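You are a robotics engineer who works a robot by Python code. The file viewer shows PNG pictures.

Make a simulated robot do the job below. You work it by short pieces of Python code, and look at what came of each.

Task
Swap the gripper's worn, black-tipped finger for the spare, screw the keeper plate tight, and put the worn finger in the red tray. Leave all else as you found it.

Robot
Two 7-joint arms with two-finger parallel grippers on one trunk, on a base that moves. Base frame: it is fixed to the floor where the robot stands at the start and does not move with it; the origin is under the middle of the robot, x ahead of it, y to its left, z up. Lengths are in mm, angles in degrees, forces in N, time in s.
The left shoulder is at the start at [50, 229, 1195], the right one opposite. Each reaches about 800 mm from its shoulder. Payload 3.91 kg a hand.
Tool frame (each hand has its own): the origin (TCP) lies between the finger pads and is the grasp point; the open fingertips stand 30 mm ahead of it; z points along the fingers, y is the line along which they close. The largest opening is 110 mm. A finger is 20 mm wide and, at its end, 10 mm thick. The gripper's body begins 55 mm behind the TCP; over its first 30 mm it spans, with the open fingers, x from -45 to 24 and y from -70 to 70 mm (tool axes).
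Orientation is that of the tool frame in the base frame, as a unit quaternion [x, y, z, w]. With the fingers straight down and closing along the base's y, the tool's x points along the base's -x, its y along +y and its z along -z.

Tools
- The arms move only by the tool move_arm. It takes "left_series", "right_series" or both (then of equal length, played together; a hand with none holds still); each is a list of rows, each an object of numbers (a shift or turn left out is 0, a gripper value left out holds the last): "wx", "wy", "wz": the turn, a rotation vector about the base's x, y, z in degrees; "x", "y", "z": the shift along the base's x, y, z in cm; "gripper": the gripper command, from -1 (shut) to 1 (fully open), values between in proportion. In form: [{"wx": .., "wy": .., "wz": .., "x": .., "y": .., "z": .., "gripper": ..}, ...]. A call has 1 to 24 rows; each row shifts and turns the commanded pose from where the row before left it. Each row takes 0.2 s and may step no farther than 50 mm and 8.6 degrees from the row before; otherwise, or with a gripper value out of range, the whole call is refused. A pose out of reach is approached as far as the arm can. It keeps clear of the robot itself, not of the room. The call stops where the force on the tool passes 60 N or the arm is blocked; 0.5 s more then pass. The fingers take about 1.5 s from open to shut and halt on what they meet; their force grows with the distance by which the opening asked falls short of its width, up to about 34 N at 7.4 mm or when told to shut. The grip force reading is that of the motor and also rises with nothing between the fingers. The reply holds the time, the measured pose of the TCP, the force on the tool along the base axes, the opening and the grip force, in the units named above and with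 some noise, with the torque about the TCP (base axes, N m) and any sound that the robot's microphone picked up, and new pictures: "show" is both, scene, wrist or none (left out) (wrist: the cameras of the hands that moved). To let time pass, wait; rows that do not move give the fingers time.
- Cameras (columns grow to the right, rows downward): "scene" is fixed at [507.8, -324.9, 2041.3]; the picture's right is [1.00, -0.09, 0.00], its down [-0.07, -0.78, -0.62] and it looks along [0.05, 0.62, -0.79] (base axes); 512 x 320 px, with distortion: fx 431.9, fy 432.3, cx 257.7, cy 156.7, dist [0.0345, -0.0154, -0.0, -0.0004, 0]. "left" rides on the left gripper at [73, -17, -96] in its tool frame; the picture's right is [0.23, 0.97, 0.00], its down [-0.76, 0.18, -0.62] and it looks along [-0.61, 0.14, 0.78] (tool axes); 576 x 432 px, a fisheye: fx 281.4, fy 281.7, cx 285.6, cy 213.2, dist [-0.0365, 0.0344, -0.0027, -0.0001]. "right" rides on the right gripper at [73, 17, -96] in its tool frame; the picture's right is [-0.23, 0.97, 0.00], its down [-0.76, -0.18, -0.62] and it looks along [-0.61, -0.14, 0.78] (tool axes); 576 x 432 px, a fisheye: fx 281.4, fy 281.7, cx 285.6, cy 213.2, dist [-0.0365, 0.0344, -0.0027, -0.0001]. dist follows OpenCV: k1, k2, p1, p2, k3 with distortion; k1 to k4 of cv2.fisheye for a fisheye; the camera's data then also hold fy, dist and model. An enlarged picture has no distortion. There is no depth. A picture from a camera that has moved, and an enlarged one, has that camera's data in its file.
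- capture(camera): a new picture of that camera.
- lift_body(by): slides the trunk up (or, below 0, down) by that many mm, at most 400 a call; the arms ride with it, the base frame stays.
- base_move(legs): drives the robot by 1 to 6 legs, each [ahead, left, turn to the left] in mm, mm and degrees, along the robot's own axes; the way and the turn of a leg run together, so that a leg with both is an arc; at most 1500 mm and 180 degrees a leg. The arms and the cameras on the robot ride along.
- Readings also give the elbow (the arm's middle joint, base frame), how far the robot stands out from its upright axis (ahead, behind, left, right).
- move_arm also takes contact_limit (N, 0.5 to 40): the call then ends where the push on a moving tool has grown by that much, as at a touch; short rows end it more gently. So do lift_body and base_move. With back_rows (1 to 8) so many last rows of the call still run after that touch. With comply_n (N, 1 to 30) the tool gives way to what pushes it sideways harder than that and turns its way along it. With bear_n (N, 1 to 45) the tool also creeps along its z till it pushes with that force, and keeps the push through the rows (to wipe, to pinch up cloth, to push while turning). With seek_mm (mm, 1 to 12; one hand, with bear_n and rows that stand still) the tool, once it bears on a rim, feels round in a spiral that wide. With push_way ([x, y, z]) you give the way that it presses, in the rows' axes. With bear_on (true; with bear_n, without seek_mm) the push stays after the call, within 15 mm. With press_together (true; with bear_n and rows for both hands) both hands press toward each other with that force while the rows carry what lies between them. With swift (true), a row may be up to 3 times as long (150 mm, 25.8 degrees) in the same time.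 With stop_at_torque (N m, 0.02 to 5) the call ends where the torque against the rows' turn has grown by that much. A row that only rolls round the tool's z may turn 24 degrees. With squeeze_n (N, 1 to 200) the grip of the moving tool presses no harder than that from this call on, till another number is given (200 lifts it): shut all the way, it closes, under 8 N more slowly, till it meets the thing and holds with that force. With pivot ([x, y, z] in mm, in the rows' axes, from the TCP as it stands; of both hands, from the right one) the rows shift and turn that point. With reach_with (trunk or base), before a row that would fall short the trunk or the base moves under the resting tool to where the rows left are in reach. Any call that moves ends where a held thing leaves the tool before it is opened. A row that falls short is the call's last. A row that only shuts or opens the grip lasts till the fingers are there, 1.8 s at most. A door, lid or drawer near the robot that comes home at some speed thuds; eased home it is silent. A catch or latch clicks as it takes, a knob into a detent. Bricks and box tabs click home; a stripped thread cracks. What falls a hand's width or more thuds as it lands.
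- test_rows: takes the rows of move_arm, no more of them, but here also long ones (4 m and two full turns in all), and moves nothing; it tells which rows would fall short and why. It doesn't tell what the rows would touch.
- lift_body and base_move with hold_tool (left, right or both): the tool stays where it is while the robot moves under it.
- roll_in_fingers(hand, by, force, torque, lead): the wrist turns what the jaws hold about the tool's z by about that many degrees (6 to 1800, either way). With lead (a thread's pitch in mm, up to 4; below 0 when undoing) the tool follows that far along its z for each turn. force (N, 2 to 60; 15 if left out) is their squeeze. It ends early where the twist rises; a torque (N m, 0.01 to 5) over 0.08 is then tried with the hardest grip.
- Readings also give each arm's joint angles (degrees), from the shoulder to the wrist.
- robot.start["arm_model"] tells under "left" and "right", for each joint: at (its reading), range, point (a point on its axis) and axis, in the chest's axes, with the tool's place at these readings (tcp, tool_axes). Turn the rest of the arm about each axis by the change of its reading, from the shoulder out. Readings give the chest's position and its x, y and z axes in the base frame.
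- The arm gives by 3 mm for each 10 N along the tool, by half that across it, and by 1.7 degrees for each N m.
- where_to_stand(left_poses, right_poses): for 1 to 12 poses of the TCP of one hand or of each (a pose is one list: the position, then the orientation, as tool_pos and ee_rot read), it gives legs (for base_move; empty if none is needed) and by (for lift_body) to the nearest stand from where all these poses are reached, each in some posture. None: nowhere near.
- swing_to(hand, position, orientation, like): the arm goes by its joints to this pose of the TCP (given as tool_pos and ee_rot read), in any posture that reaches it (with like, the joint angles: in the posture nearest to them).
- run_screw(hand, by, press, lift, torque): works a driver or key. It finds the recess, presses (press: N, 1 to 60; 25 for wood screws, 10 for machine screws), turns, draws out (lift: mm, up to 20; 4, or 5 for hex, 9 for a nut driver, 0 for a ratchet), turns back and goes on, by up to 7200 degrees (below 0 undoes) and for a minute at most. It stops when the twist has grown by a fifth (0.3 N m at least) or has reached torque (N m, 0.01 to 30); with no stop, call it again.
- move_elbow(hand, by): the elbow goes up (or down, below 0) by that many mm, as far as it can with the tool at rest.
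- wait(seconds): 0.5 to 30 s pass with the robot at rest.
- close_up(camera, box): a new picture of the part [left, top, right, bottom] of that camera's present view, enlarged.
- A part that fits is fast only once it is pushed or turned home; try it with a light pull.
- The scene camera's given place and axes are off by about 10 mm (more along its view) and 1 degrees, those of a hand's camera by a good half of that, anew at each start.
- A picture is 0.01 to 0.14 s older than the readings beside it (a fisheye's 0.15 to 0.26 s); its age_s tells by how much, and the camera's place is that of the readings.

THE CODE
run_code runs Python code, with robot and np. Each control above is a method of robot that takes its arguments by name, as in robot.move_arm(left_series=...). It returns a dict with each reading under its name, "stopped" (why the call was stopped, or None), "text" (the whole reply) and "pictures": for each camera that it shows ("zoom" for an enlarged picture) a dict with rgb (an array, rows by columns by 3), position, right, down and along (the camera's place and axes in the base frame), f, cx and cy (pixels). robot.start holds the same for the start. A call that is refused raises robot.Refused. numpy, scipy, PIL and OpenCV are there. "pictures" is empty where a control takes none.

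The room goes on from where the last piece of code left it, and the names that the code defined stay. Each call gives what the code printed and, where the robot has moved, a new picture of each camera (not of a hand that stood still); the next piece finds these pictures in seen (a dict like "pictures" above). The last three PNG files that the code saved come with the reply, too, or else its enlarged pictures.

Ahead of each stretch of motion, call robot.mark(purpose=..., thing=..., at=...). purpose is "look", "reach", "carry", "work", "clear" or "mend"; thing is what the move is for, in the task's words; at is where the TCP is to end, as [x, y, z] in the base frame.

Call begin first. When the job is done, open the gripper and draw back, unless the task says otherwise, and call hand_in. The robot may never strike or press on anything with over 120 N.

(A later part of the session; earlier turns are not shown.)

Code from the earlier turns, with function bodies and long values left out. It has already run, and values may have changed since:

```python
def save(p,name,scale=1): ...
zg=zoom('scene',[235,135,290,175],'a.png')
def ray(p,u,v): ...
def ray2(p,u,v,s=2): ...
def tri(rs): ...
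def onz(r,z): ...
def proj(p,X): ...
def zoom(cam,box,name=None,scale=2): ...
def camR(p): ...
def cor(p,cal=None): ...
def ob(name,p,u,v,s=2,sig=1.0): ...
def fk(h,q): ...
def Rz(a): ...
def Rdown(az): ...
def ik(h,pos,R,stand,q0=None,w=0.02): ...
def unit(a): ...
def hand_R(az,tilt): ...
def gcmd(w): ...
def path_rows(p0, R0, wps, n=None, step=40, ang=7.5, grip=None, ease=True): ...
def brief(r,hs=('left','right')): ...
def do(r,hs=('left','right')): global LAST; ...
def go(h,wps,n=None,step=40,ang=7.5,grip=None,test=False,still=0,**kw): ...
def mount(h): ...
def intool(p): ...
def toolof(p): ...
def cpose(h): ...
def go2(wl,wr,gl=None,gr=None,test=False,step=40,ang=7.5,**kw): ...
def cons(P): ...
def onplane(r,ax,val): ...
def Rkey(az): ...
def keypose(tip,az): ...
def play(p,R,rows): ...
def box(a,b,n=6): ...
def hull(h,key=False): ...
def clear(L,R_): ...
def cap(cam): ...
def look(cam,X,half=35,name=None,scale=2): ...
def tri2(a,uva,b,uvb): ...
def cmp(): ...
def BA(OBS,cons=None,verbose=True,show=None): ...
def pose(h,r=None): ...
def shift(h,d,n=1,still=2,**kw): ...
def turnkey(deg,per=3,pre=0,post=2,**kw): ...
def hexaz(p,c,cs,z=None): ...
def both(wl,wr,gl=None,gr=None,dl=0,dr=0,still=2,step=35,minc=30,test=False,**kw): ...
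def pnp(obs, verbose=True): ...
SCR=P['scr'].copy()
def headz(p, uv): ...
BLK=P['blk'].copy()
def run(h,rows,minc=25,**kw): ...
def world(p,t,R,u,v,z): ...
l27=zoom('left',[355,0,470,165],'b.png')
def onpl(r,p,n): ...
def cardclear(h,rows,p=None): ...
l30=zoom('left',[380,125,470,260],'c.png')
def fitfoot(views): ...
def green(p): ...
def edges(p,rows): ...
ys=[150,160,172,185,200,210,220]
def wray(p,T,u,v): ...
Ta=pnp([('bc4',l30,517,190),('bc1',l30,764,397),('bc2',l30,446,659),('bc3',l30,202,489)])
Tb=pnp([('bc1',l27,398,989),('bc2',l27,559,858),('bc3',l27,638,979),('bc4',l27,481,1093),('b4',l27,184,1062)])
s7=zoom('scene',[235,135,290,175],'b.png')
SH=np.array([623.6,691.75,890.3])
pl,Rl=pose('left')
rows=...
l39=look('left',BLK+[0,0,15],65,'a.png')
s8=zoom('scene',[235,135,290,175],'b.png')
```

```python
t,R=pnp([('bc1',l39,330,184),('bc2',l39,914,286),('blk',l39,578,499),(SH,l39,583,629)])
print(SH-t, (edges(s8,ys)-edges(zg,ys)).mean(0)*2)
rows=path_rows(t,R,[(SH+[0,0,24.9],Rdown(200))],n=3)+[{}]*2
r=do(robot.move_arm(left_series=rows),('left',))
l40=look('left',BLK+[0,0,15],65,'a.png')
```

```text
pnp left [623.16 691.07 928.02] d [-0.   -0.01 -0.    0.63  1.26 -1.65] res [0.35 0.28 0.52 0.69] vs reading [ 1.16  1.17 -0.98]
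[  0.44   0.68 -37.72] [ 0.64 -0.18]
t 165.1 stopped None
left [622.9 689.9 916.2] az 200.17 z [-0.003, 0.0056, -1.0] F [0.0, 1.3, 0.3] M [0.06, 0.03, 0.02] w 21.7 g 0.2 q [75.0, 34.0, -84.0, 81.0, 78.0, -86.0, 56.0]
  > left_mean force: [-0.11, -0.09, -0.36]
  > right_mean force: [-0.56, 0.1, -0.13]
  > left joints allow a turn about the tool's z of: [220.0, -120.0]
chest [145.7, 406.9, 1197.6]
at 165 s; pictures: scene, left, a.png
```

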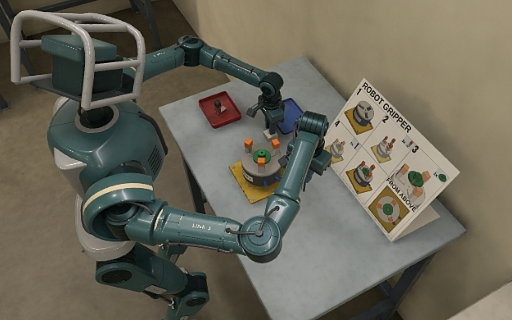

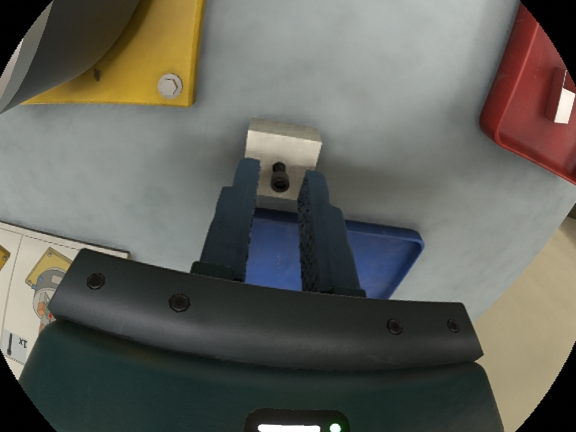

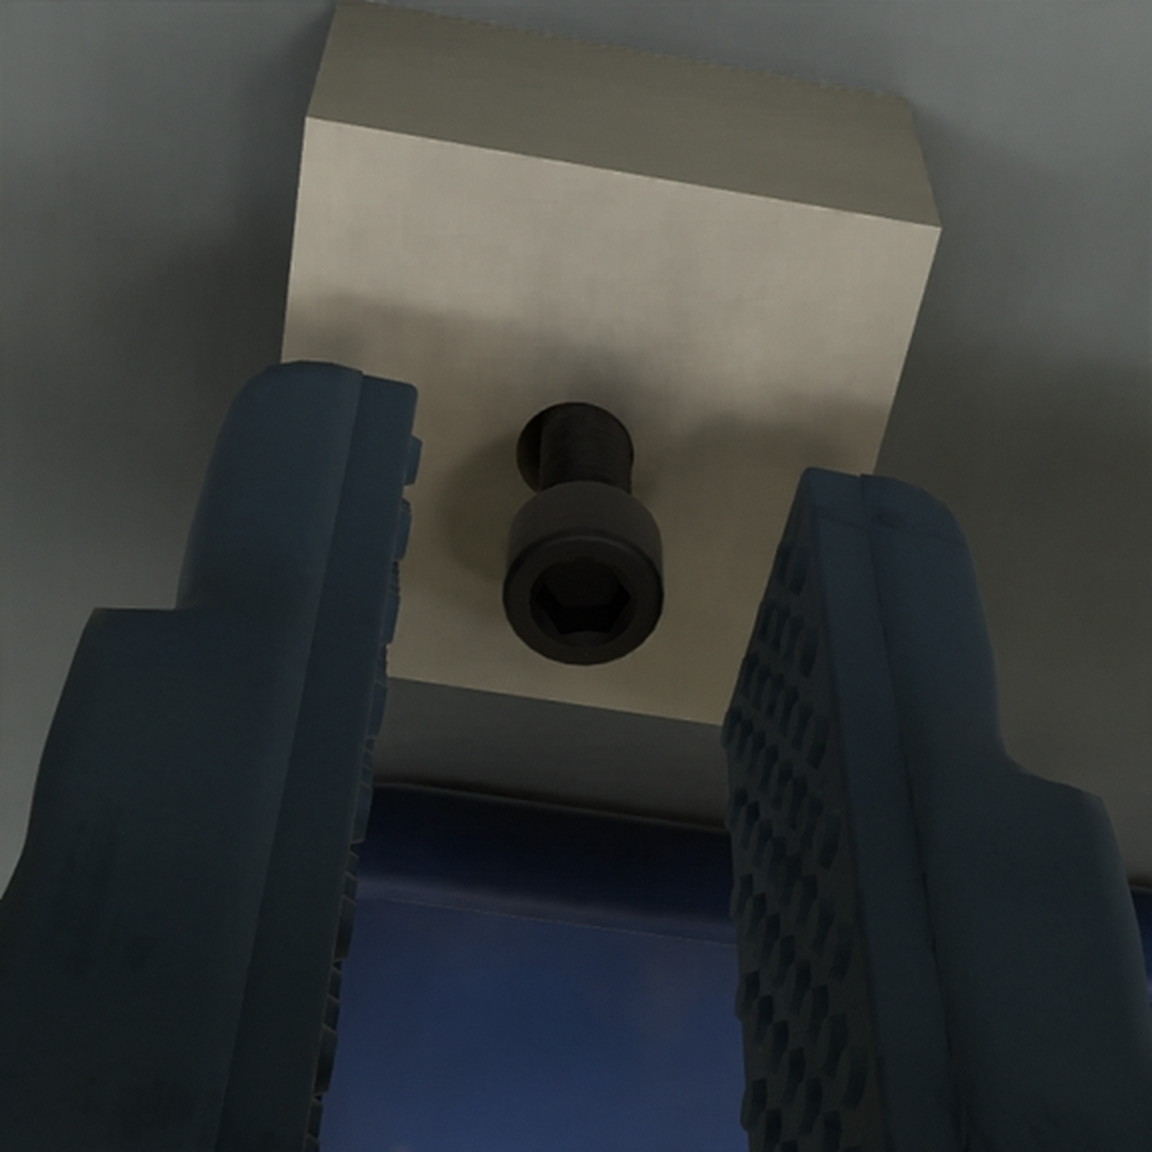

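```python
t,R=pnp([('bc1',l40,306,117),('bc2',l40,941,228),('blk',l40,575,453),(SH,l40,582,602)])
e=R.T@(SH-t); print(e); assert np.hypot(*e[:2])<1 and 23.5<e[2]<26
r=do(robot.move_arm(left_series=[dict(gripper=-1)],squeeze_n=22),('left',))
assert 7<r['left_gripper_width']<10.5
robot.mark(purpose='carry',thing='keeper plate screw',at=[577.5,519.5,1013])
pl,Rl=pose('left')
rows=[dict(z=0.8),dict(z=1.5),dict(z=2.5)]+path_rows(pl+[0,0,48],Rl,[([620,675,1025],Rdown(210)),([603,610,1064],Rdown(222)),([579,528,1064],Rdown(235)),([576.7,518.5,1051],Rdown(235))],step=30)+[{}]*3
r=run('left',rows)
l41=look('left',SCR+[0,0,5],55,'a.png'); r21=look('right',SCR+[0,0,10],30,'b.png'); s9=zoom('scene',[235,135,290,175],'c.png')
```

```text
pnp left [624.13 691.67 915.23] d [-0.01 -0.02  0.    1.21  1.46 -0.29] res [0.15 0.1  0.71 0.78] vs reading [ 1.23  1.77 -0.97]
[ 0.45  0.17 24.93]
t 166.1 stopped None
left [622.9 689.9 916.2] az 200.17 z [-0.003, 0.0056, -1.0] F [-0.5, 0.6, 0.6] M [0.02, -0.01, 0.0] w 8.9 g 22.2 q [75.0, 34.0, -84.0, 81.0, 78.0, -86.0, 56.0]
  > left_mean force: [-0.09, 0.12, -0.08]
  > right_mean force: [0.15, 0.0, -0.32]
  > left joints allow a turn about the tool's z of: [220.0, -120.0]
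chest [145.7, 407.0, 1197.6]
15 45 every row is in reach
t 169.2 stopped None
left [ 577.1  519.1 1050.9] az 235.18 z [0.0009, -0.0018, -1.0] F [-0.8, -0.3, -0.2] M [-0.01, -0.03, 0.0] w 8.8 g 22.3 q [87.0, 17.0, -79.0, 93.0, 88.0, -100.0, 119.0]
  > left_mean force: [0.03, -0.36, -0.34]
  > right_mean force: [-0.07, 0.24, -0.21]
  > left joints allow a turn about the tool's z of: [290.0, -50.0]
chest [145.7, 406.9, 1197.3]
at 169 s; pictures: scene, left, a.png, b.png, c.png
```

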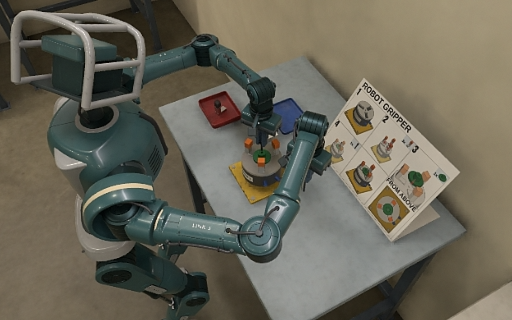

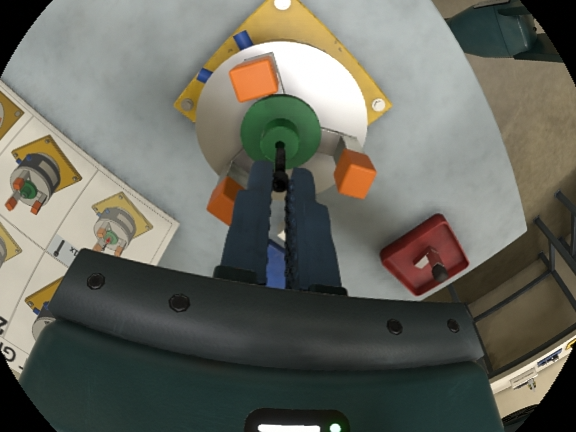

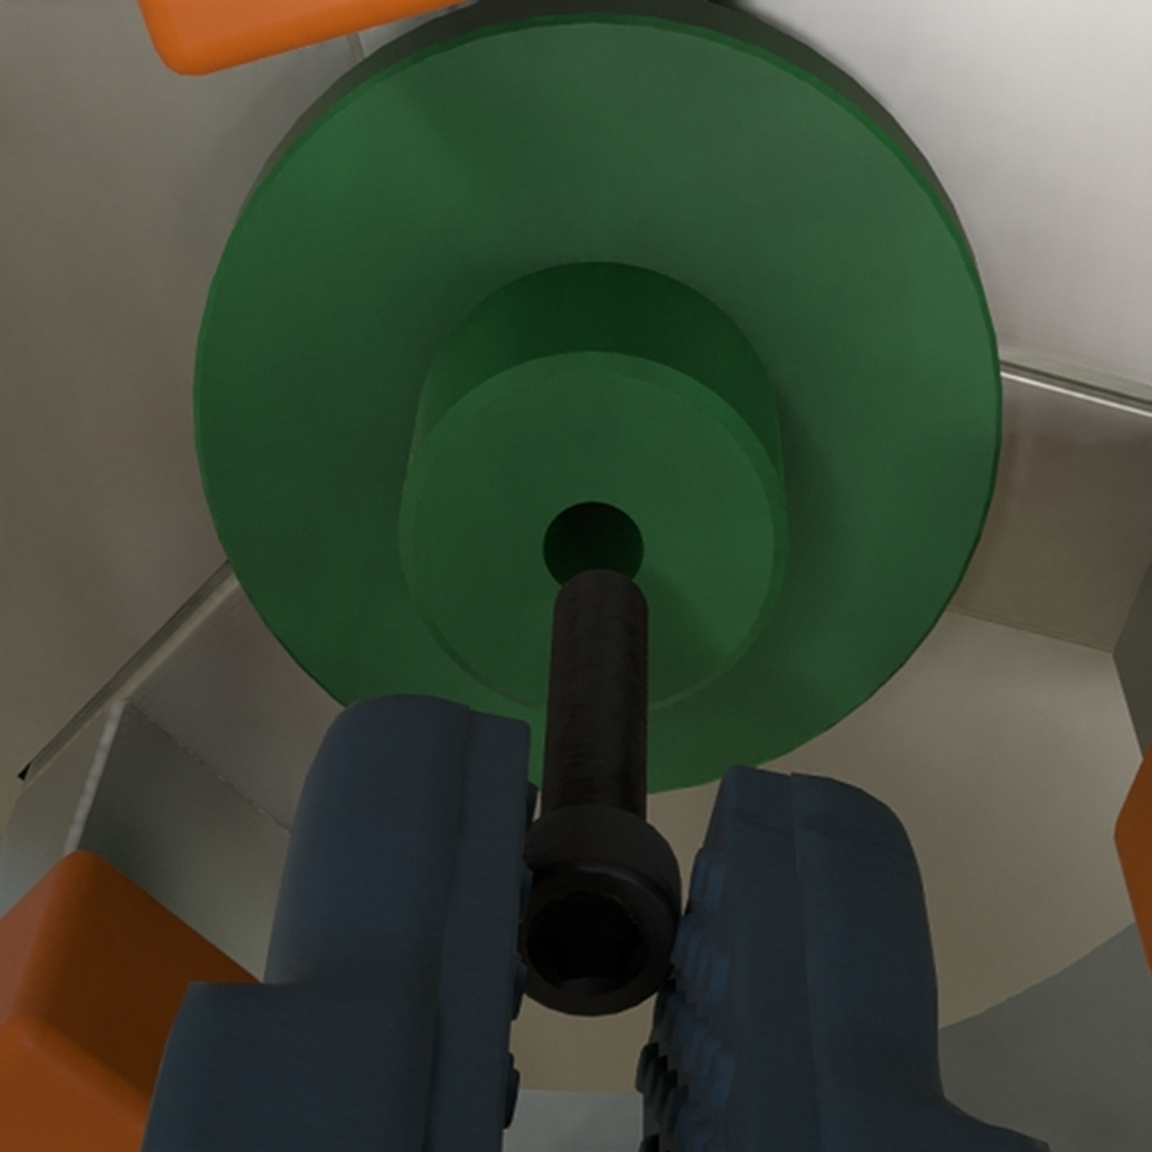

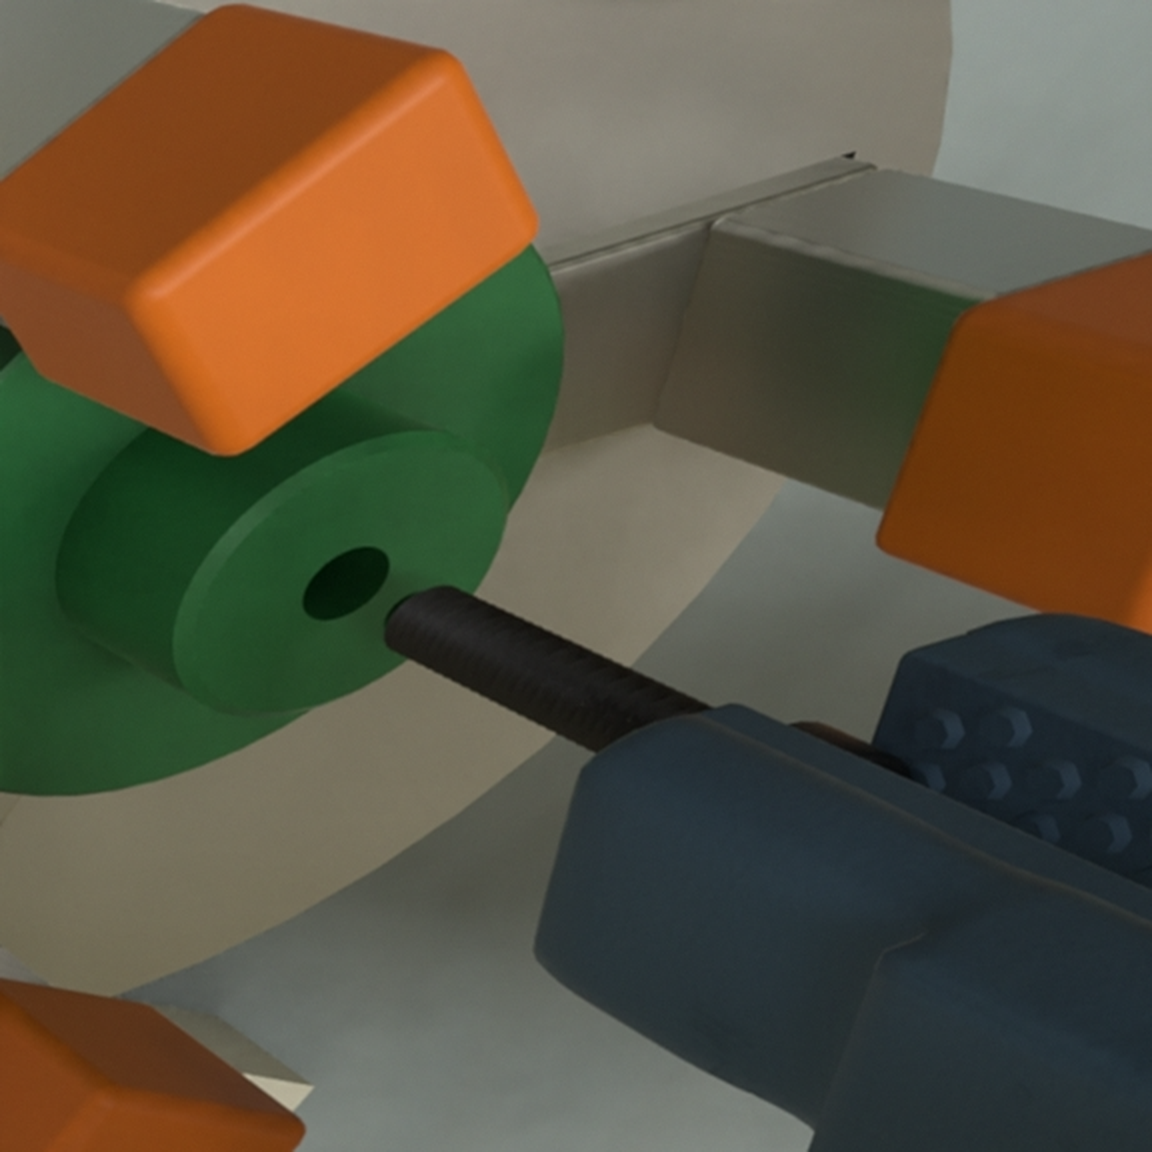

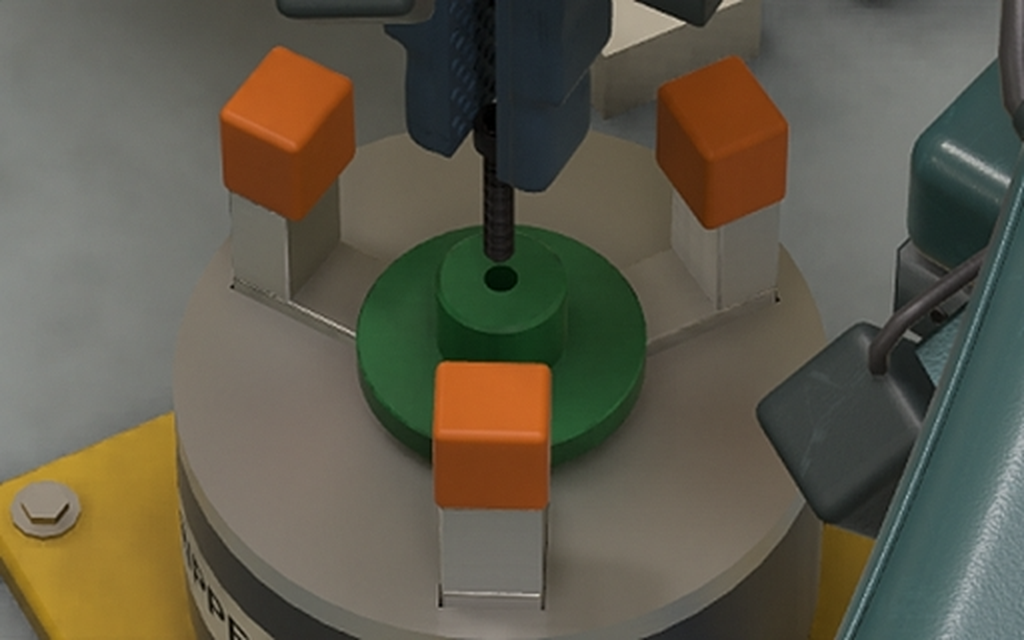

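```python
def rel(views,X):
    # views: (picture, uv of known point X, uv of the sought point)
    rs=[]
    for p,a,b in views:
        q=cor(p); o,d=ray2(q,*a); off=X-(o+d*((X-o)@d)); o2,d2=ray2(q,*b); rs.append((o2+off,d2))
    Y,e=tri(rs); print('rel',Y-X,e); return Y-X
HT=np.array([577.5,519.5,977.0])
d=rel([(l41,(593,548),(601,611)),(r21,(346,583),(426,621)),(s9,(501,278),(499,250))],HT)
t=cor(intool(l41)); print(onz(ray2(t,601,611),65.2),onz(ray2(t,588,943),24.9))
assert np.hypot(*d[:2])<2.5
r=shift('left',[-d[0],-d[1],-(d[2]-3.2)],2)
l42=look('left',SCR+[0,0,5],45,'a.png'); r22=look('right',SCR+[0,0,10],30,'b.png'); s10=zoom('scene',[235,135,290,175],'c.png')
```

```text
rel [-0.34  0.73  8.31] [0.08, 0.24, 0.24]
[ 0.06 -0.02 65.2 ] [ 0.53 -0.23 24.9 ]
t 170.1 stopped None
left [ 578.6  520.  1046.3] az 235.18 z [0.0019, -0.0035, -1.0] F [0.0, 0.5, -0.4] M [-0.02, 0.01, 0.02] w 8.8 g 22.3 q [87.0, 17.0, -79.0, 93.0, 87.0, -100.0, 118.0]
  > left_mean force: [0.38, 0.38, -0.05]
  > right_mean force: [-0.22, 0.22, -0.09]
  > left joints allow a turn about the tool's z of: [290.0, -50.0]
chest [145.6, 407.0, 1197.3]
at 170 s; pictures: scene, left, a.png, b.png, c.png
```

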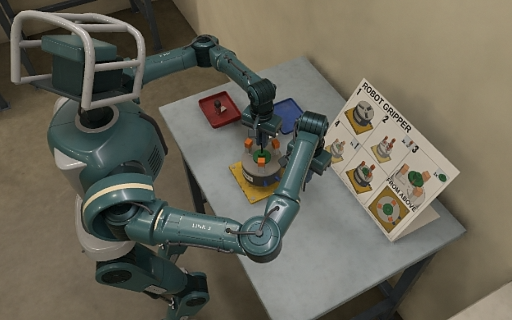

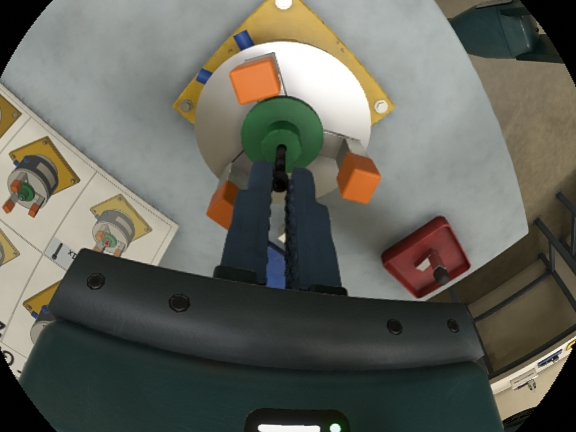

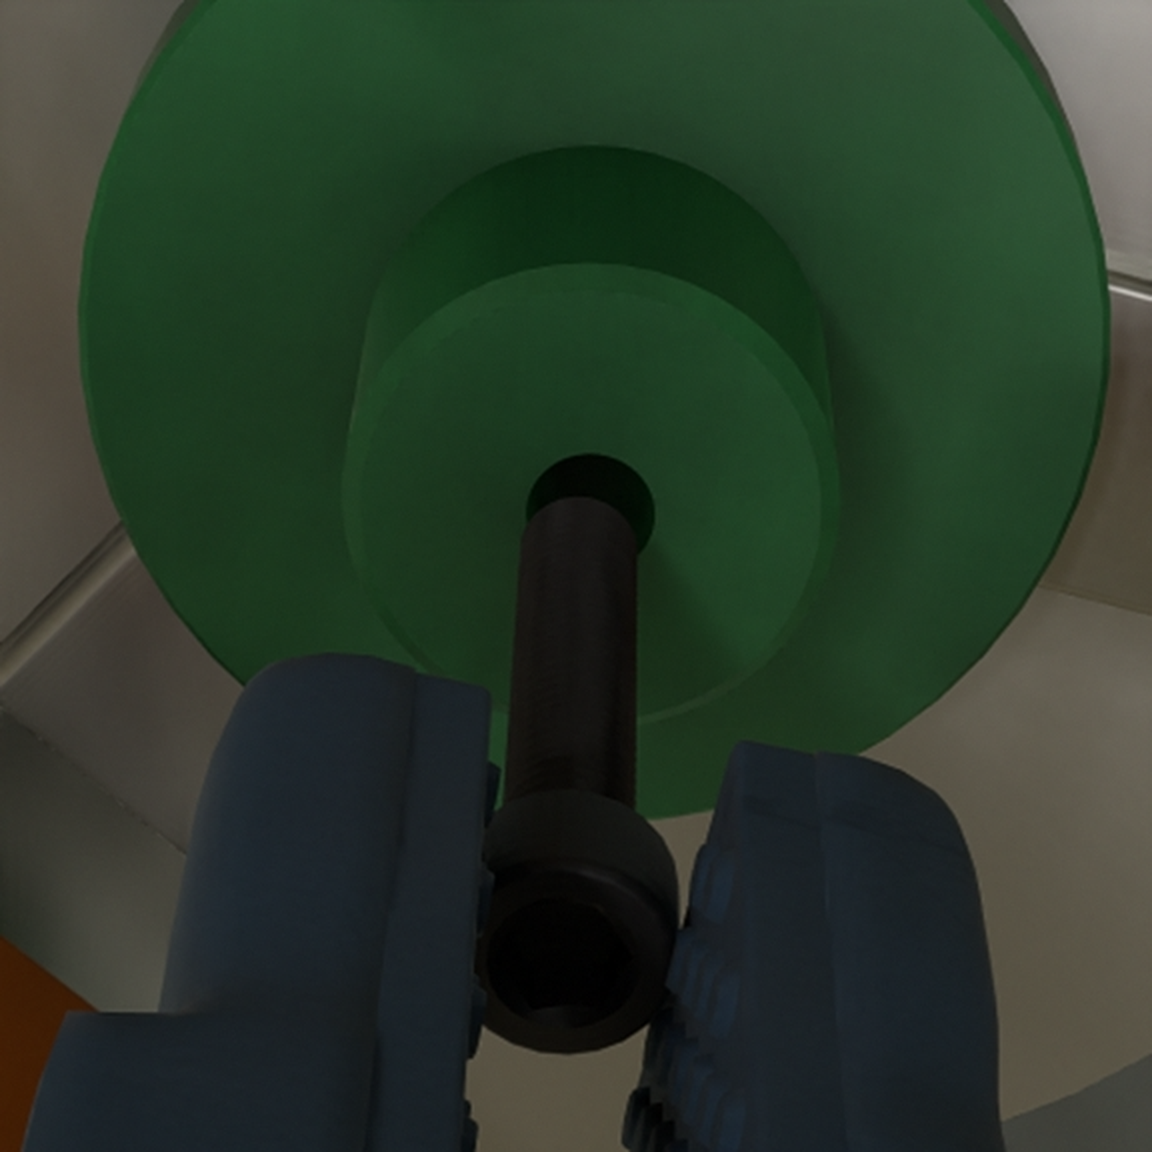

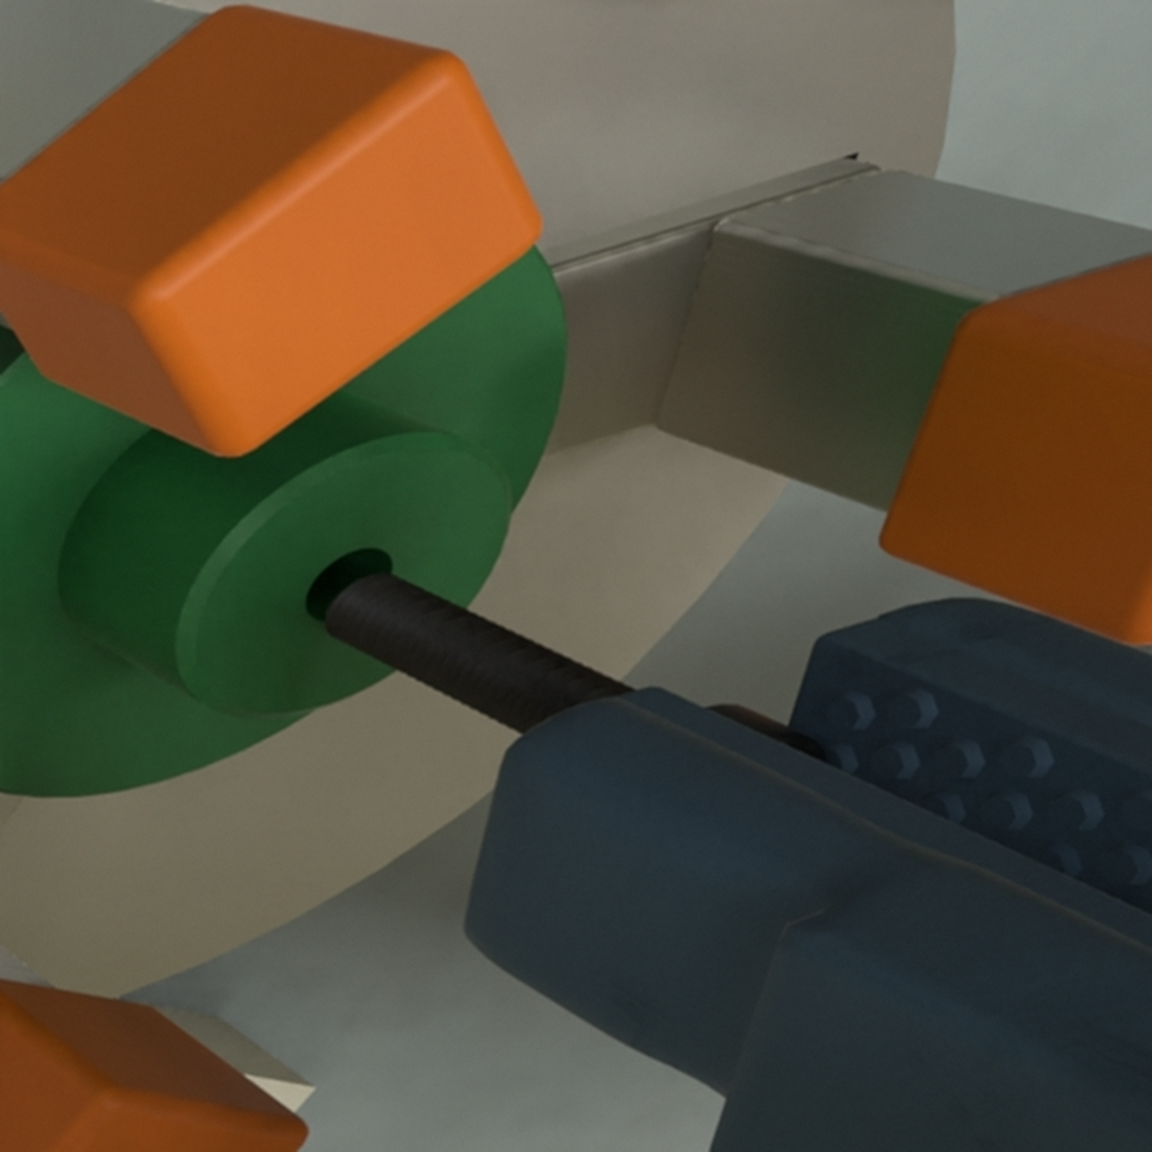

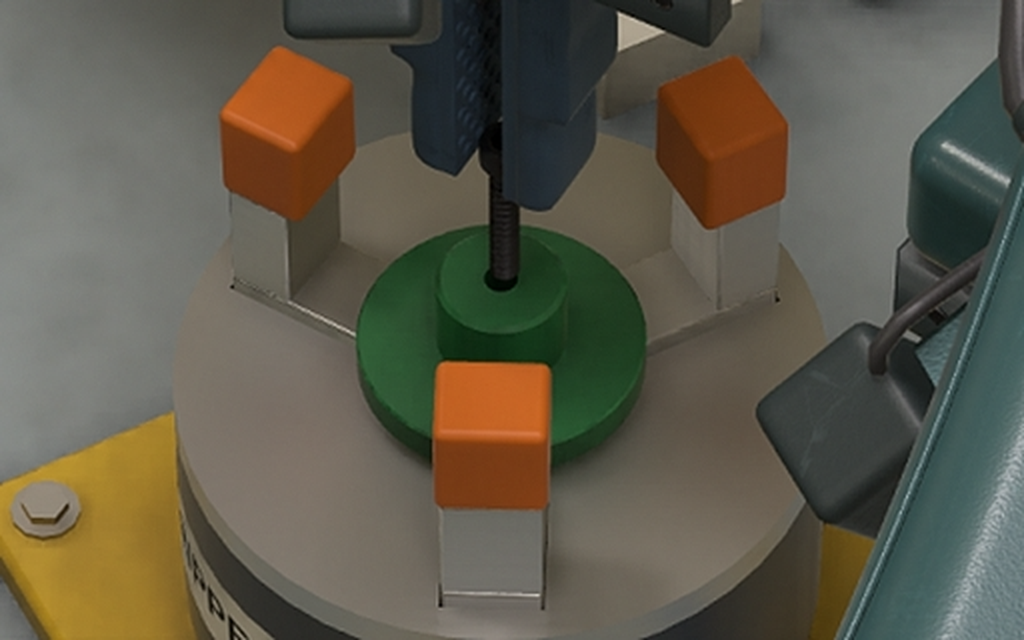

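```python
d=rel([(l42,(591,511),(579,548)),(r22,(349,584),(368,608)),(s10,(501,278),(505,269))],HT)
r=do(robot.move_arm(left_series=[dict(x=-d[0]/10,y=-d[1]/10),dict(z=-0.06),dict(z=-0.1),dict(z=-0.12),dict(z=-0.15),dict(z=-0.2),{},{}],contact_limit=3),('left',))
l42=look('left',SCR+[0,0,5],45,'a.png'); r22=look('right',SCR+[0,0,10],30,'b.png'); s10=zoom('scene',[235,135,290,175],'c.png'); print((edges(s10,ys)-edges(zg,ys)).mean(0)*2)
```

```text
rel [0.82 0.34 2.93] [0.09, 0.3, 0.38]
t 171.9 stopped None
left [ 576.   519.6 1040.8] az 235.03 z [-0.0008, -0.0027, -1.0] F [0.3, -0.5, -1.1] M [0.02, 0.03, 0.0] w 8.8 g 22.8 q [86.0, 17.0, -79.0, 93.0, 87.0, -100.0, 119.0]
  > left_mean force: [-0.03, -0.12, -0.25]
  > right_mean force: [0.27, -0.07, -0.52]
  > left joints allow a turn about the tool's z of: [290.0, -50.0]
chest [145.7, 407.0, 1197.3]
[0.61 0.04]
at 172 s; pictures: scene, left, a.png, b.png, c.png
```

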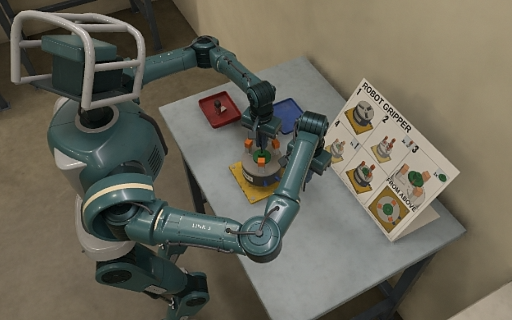

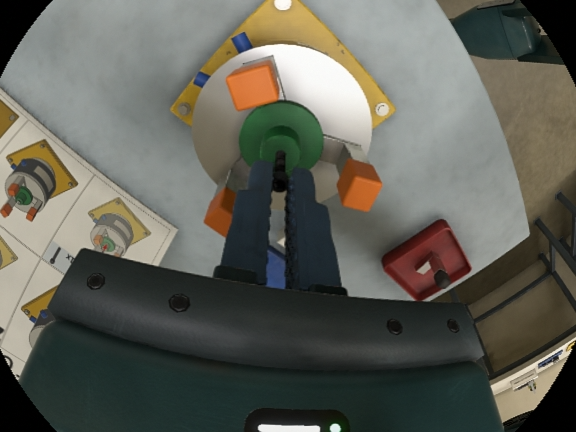

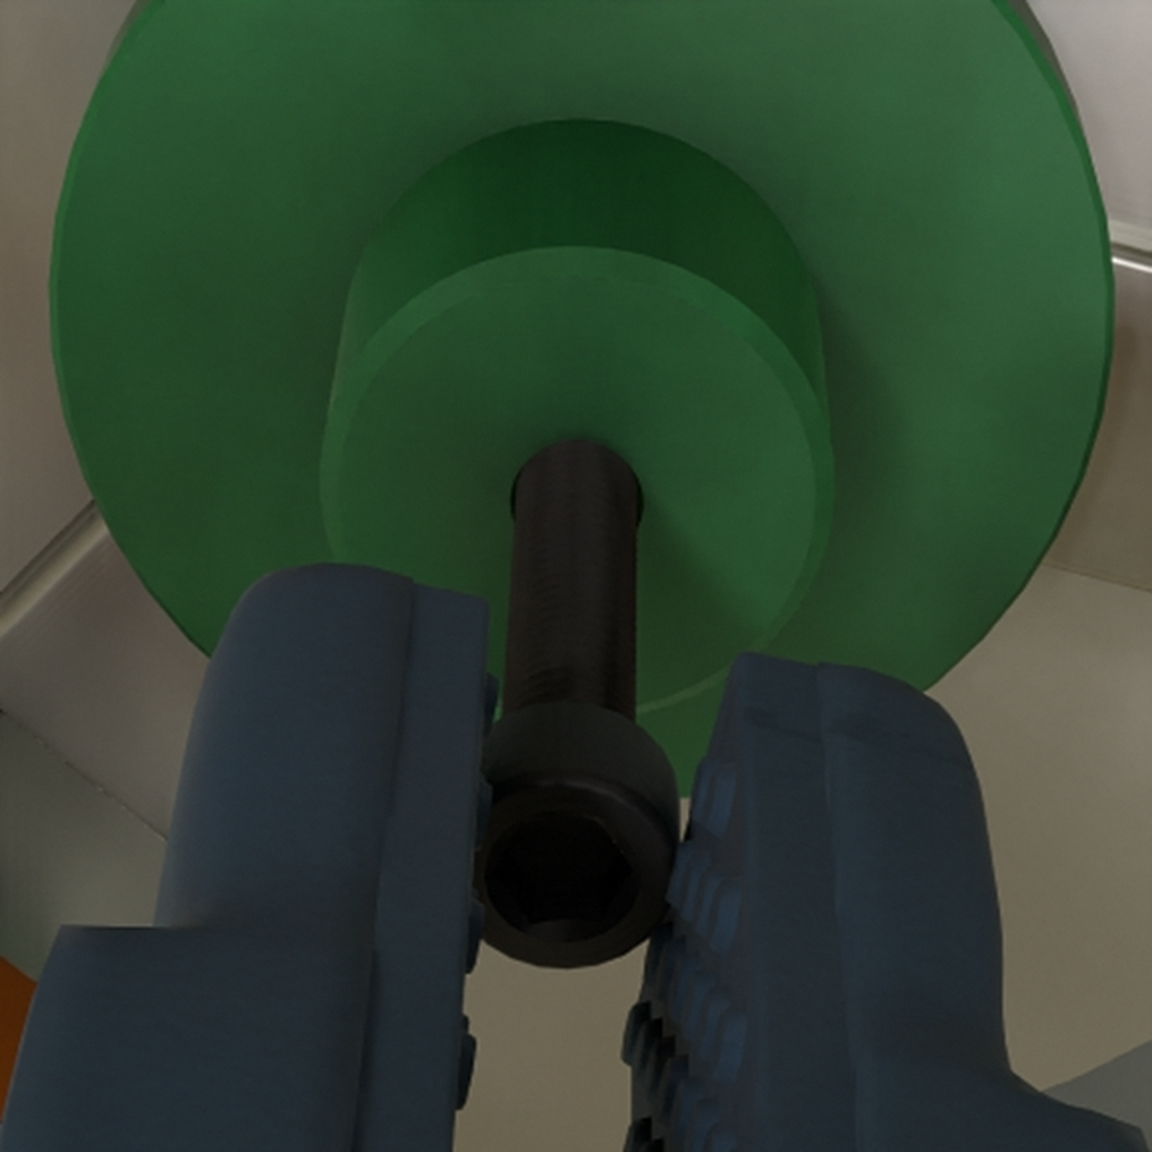

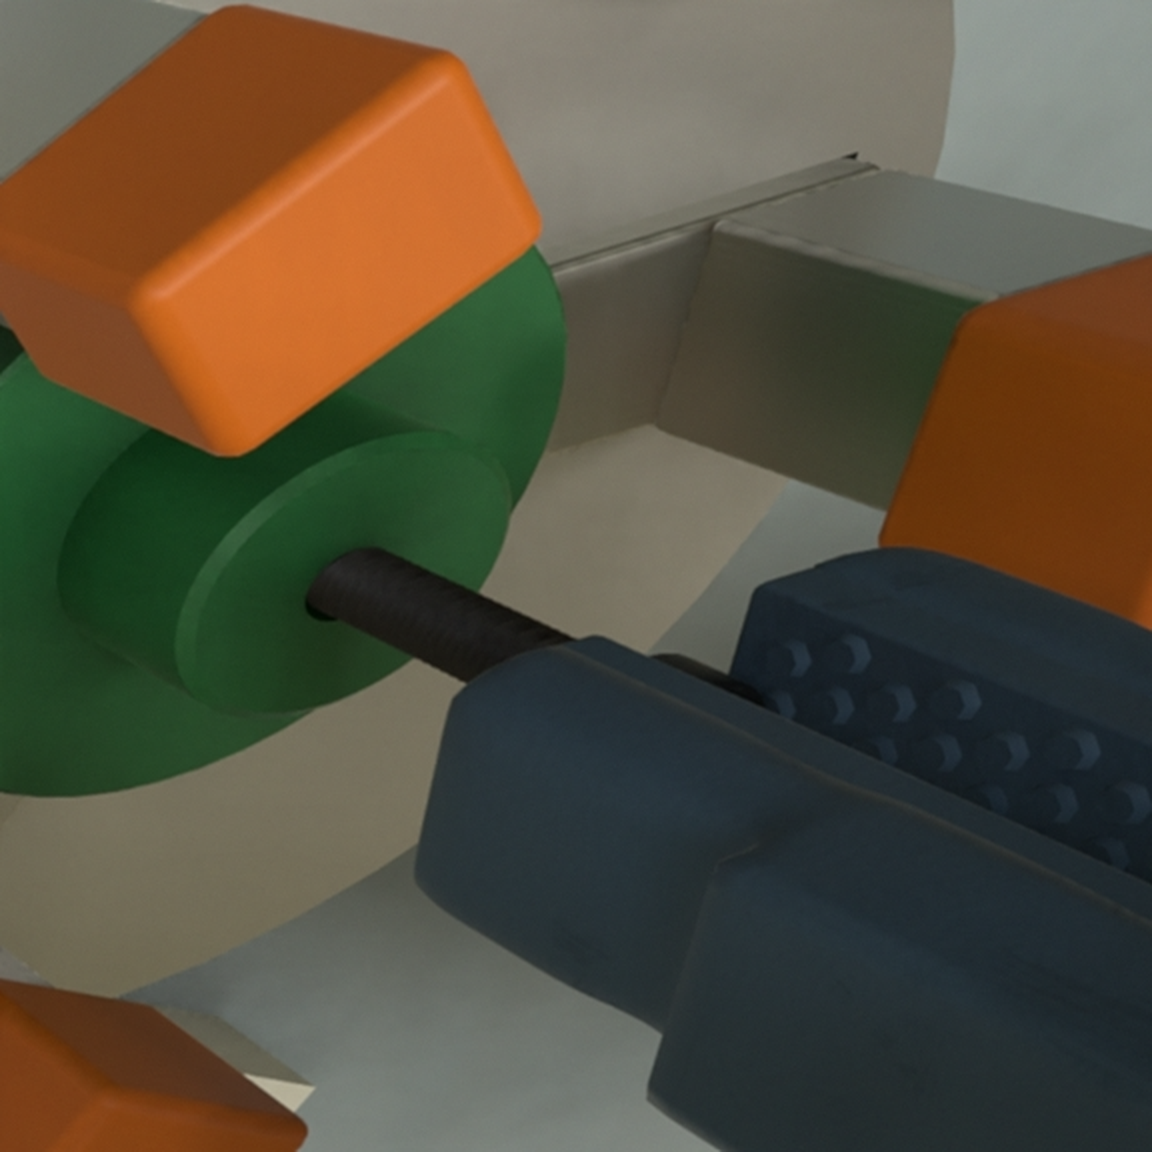

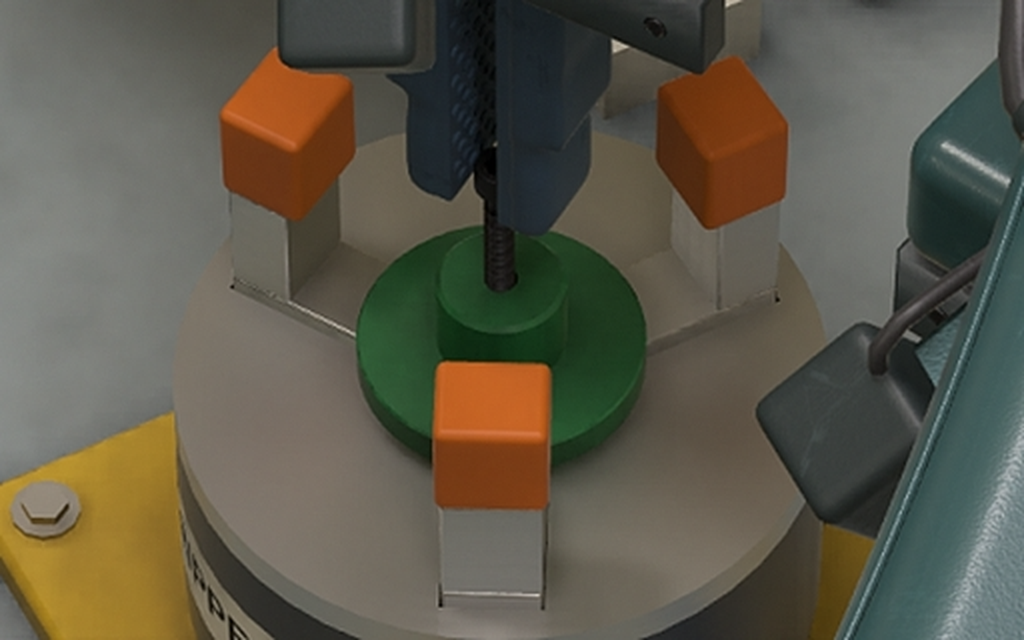

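```python
r=do(robot.move_arm(left_series=[dict(x=0.003,y=0.004,z=-0.38)]*6+[dict(z=-0.08)]*12,contact_limit=4),('left',))
l43=zoom('left',[150,0,400,230],'a.png'); r22=look('right',SCR+[0,0,10],30,'b.png'); s10=zoom('scene',[235,135,290,175],'c.png'); print((edges(s10,ys)-edges(zg,ys)).mean(0)*2)
```

```text
t 174.9 stopped stopped in row 12 (left hand): the force on the tool changed by as much as was asked; the commanded pose now lies on the row's line, as far along as the tool got
left [ 578.4  518.5 1013.3] az 235.18 z [0.0009, -0.0018, -1.0] F [1.0, -0.5, -0.1] M [-0.01, -0.01, 0.02] w 8.8 g 22.3 q [84.0, 18.0, -81.0, 94.0, 84.0, -97.0, 118.0]
  > left joints allow a turn about the tool's z of: [290.0, -50.0]
chest [145.7, 407.0, 1197.3]
[0.64 0.  ]
at 175 s; pictures: scene, left, a.png, b.png, c.png
```

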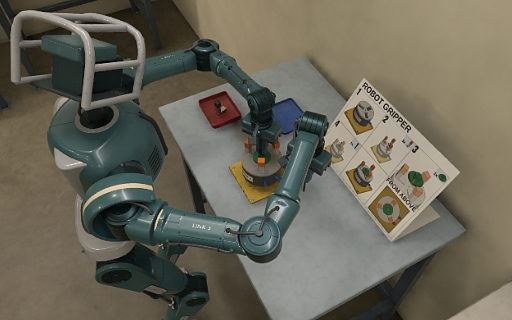

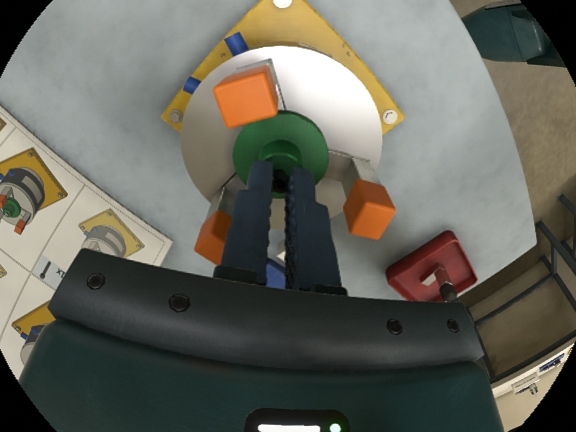

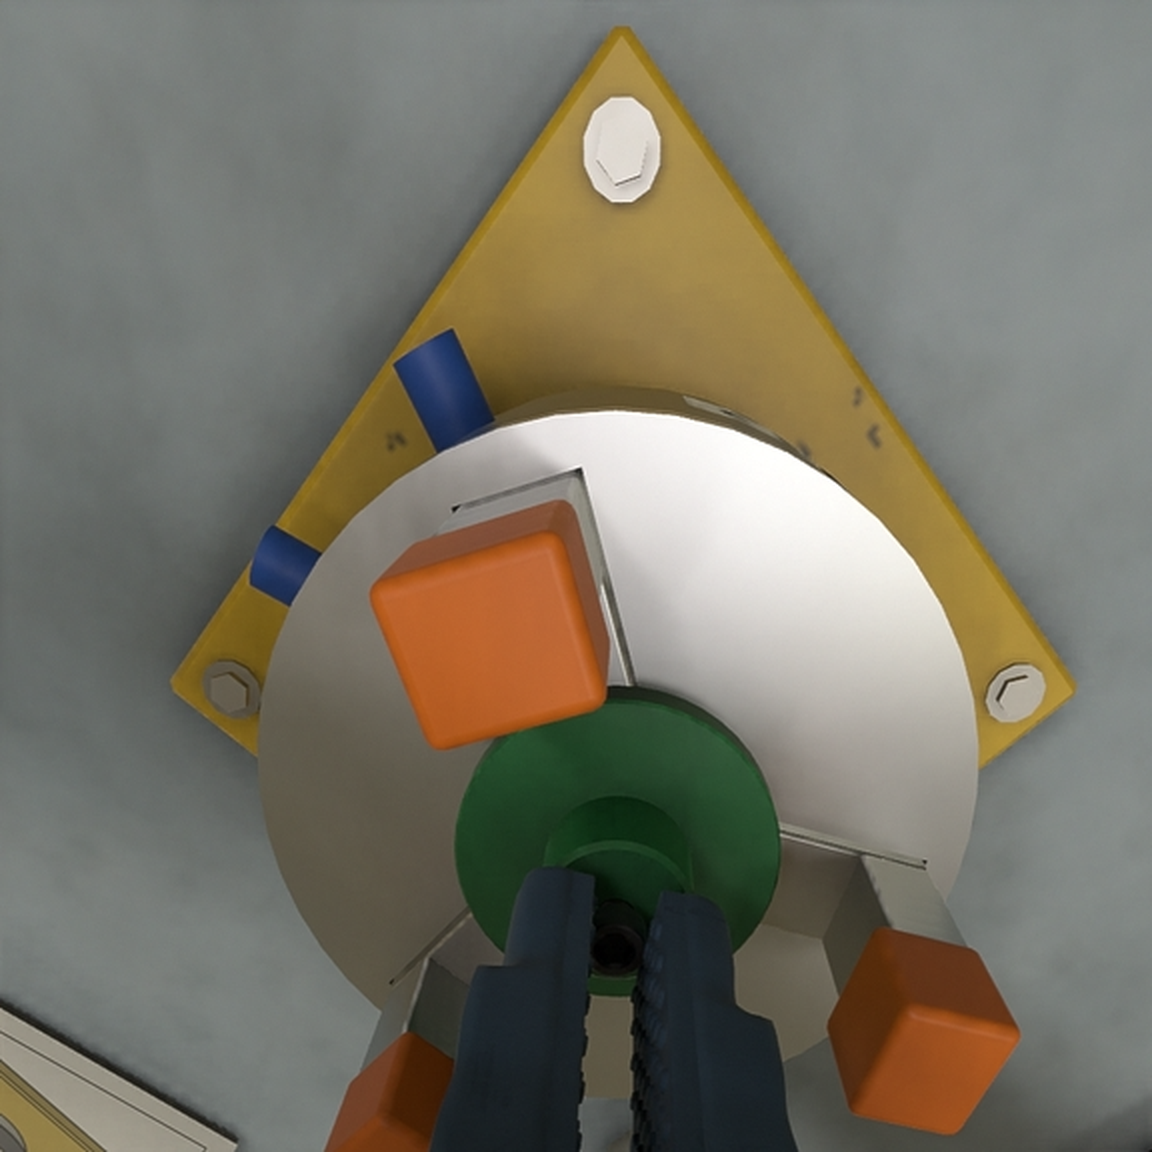

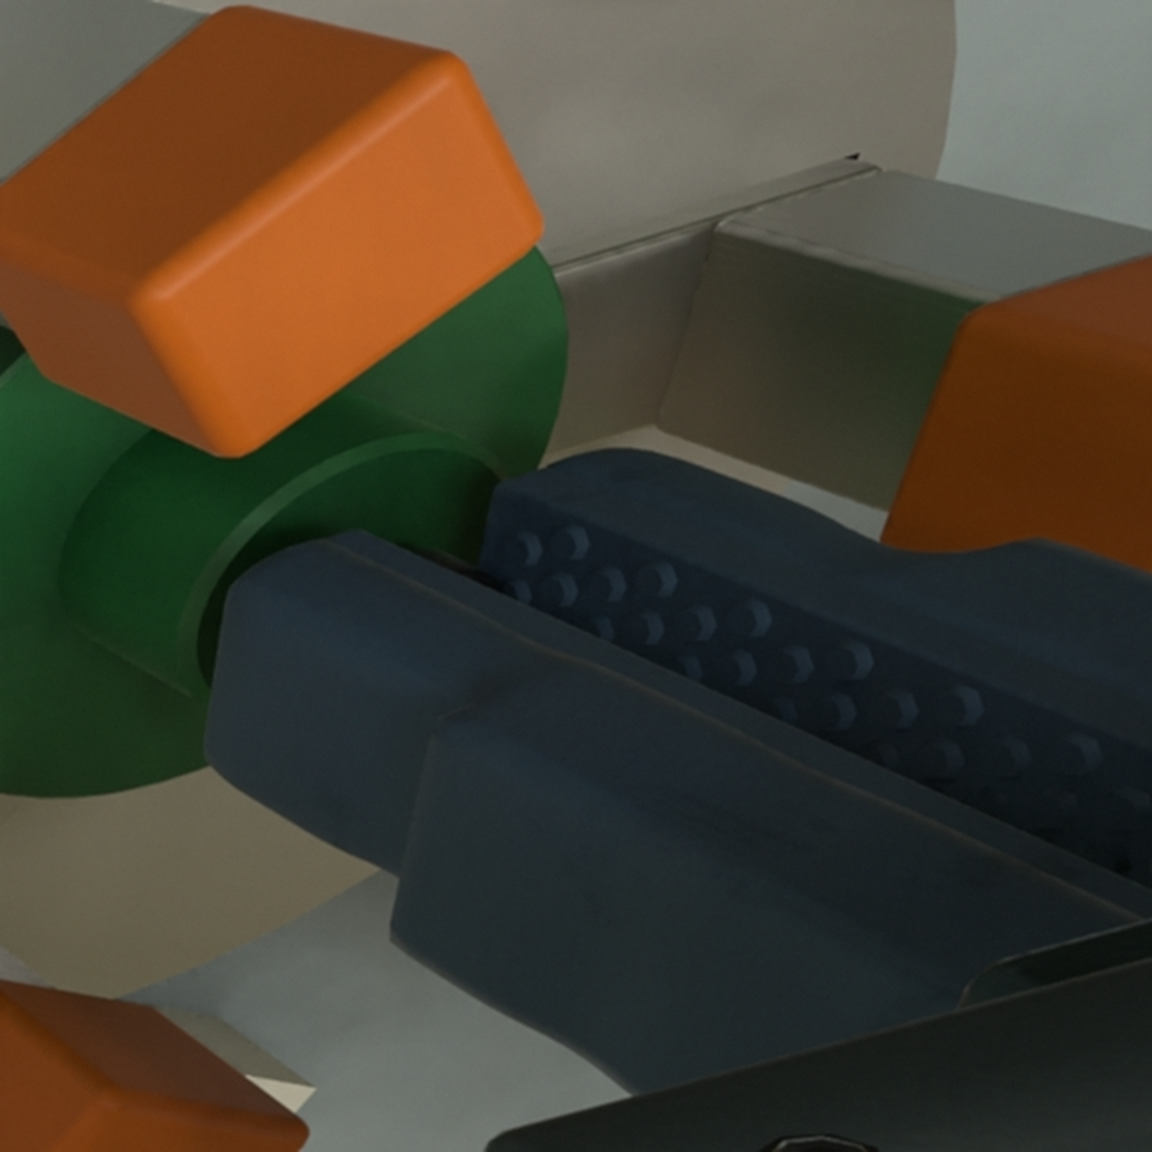

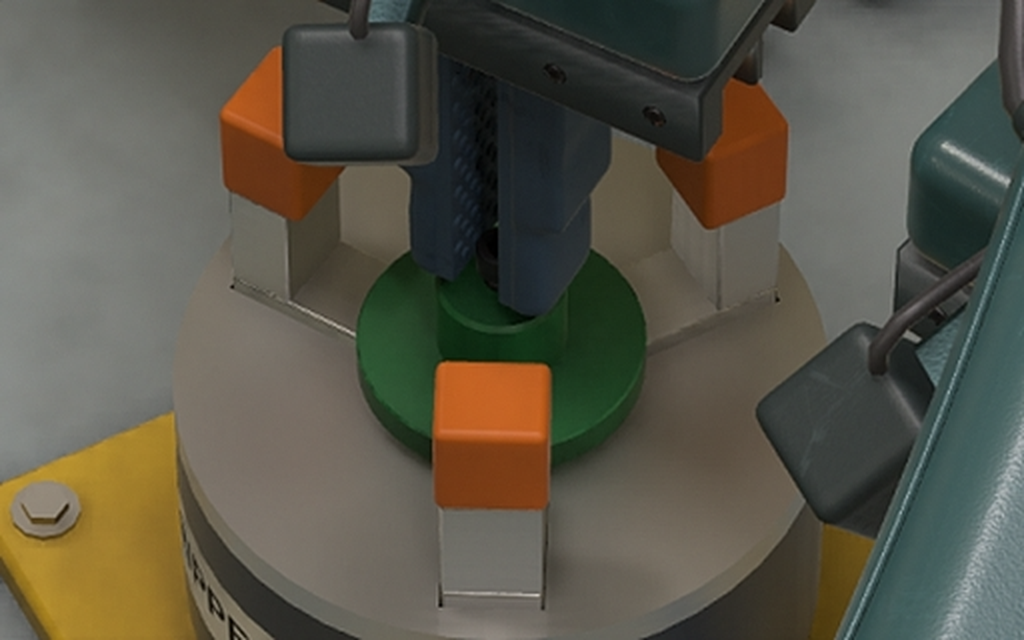

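```python
t0,R=pnp([('b2',l43,622,149),('b1',l43,1019,693),('b3',l43,229,690),('m2',l43,874,436),('m3',l43,396,440),('pa1',l43,582,467),('pw1',l43,927,860)])
robot.mark(purpose='work',thing='keeper plate screw',at=[577.5,519.5,1008])
rows=[{},{}]+[dict(wz=-15)]*14
print(cardclear('left',rows))
r=run('left',rows,bear_n=4,stop_at_torque=0.15)
l44=zoom('left',[150,0,400,230],'a.png'); r22=look('right',SCR+[0,0,10],30,'b.png'); s10=zoom('scene',[235,135,290,175],'c.png')
```

```text
pnp left [ 577.58  519.84 1013.93] d [ 0.    0.02 -0.01  0.14 -0.13 -0.45] res [0.23 0.9  0.76 0.69 0.25 0.2  0.31] vs reading [-0.82  1.34  0.63]
[240, 240, 242, 244, 242, 241, 237, 234, 234, 235, 234, 234, 236, 238, 228, 226]
16 43 every row is in reach
t 178.5 stopped None
left [ 576.9  517.5 1013.7] az 24.96 z [0.002, 0.0004, -1.0] F [0.0, 0.6, 3.2] M [-0.02, -0.02, 0.0] w 8.8 g 22.3 q [85.0, 18.0, -82.0, 94.0, 85.0, -96.0, -92.0]
  > left joints allow a turn about the tool's z of: [80.0, -260.0]
chest [145.4, 407.0, 1197.3]
at 179 s; pictures: scene, left, a.png, b.png, c.png
```

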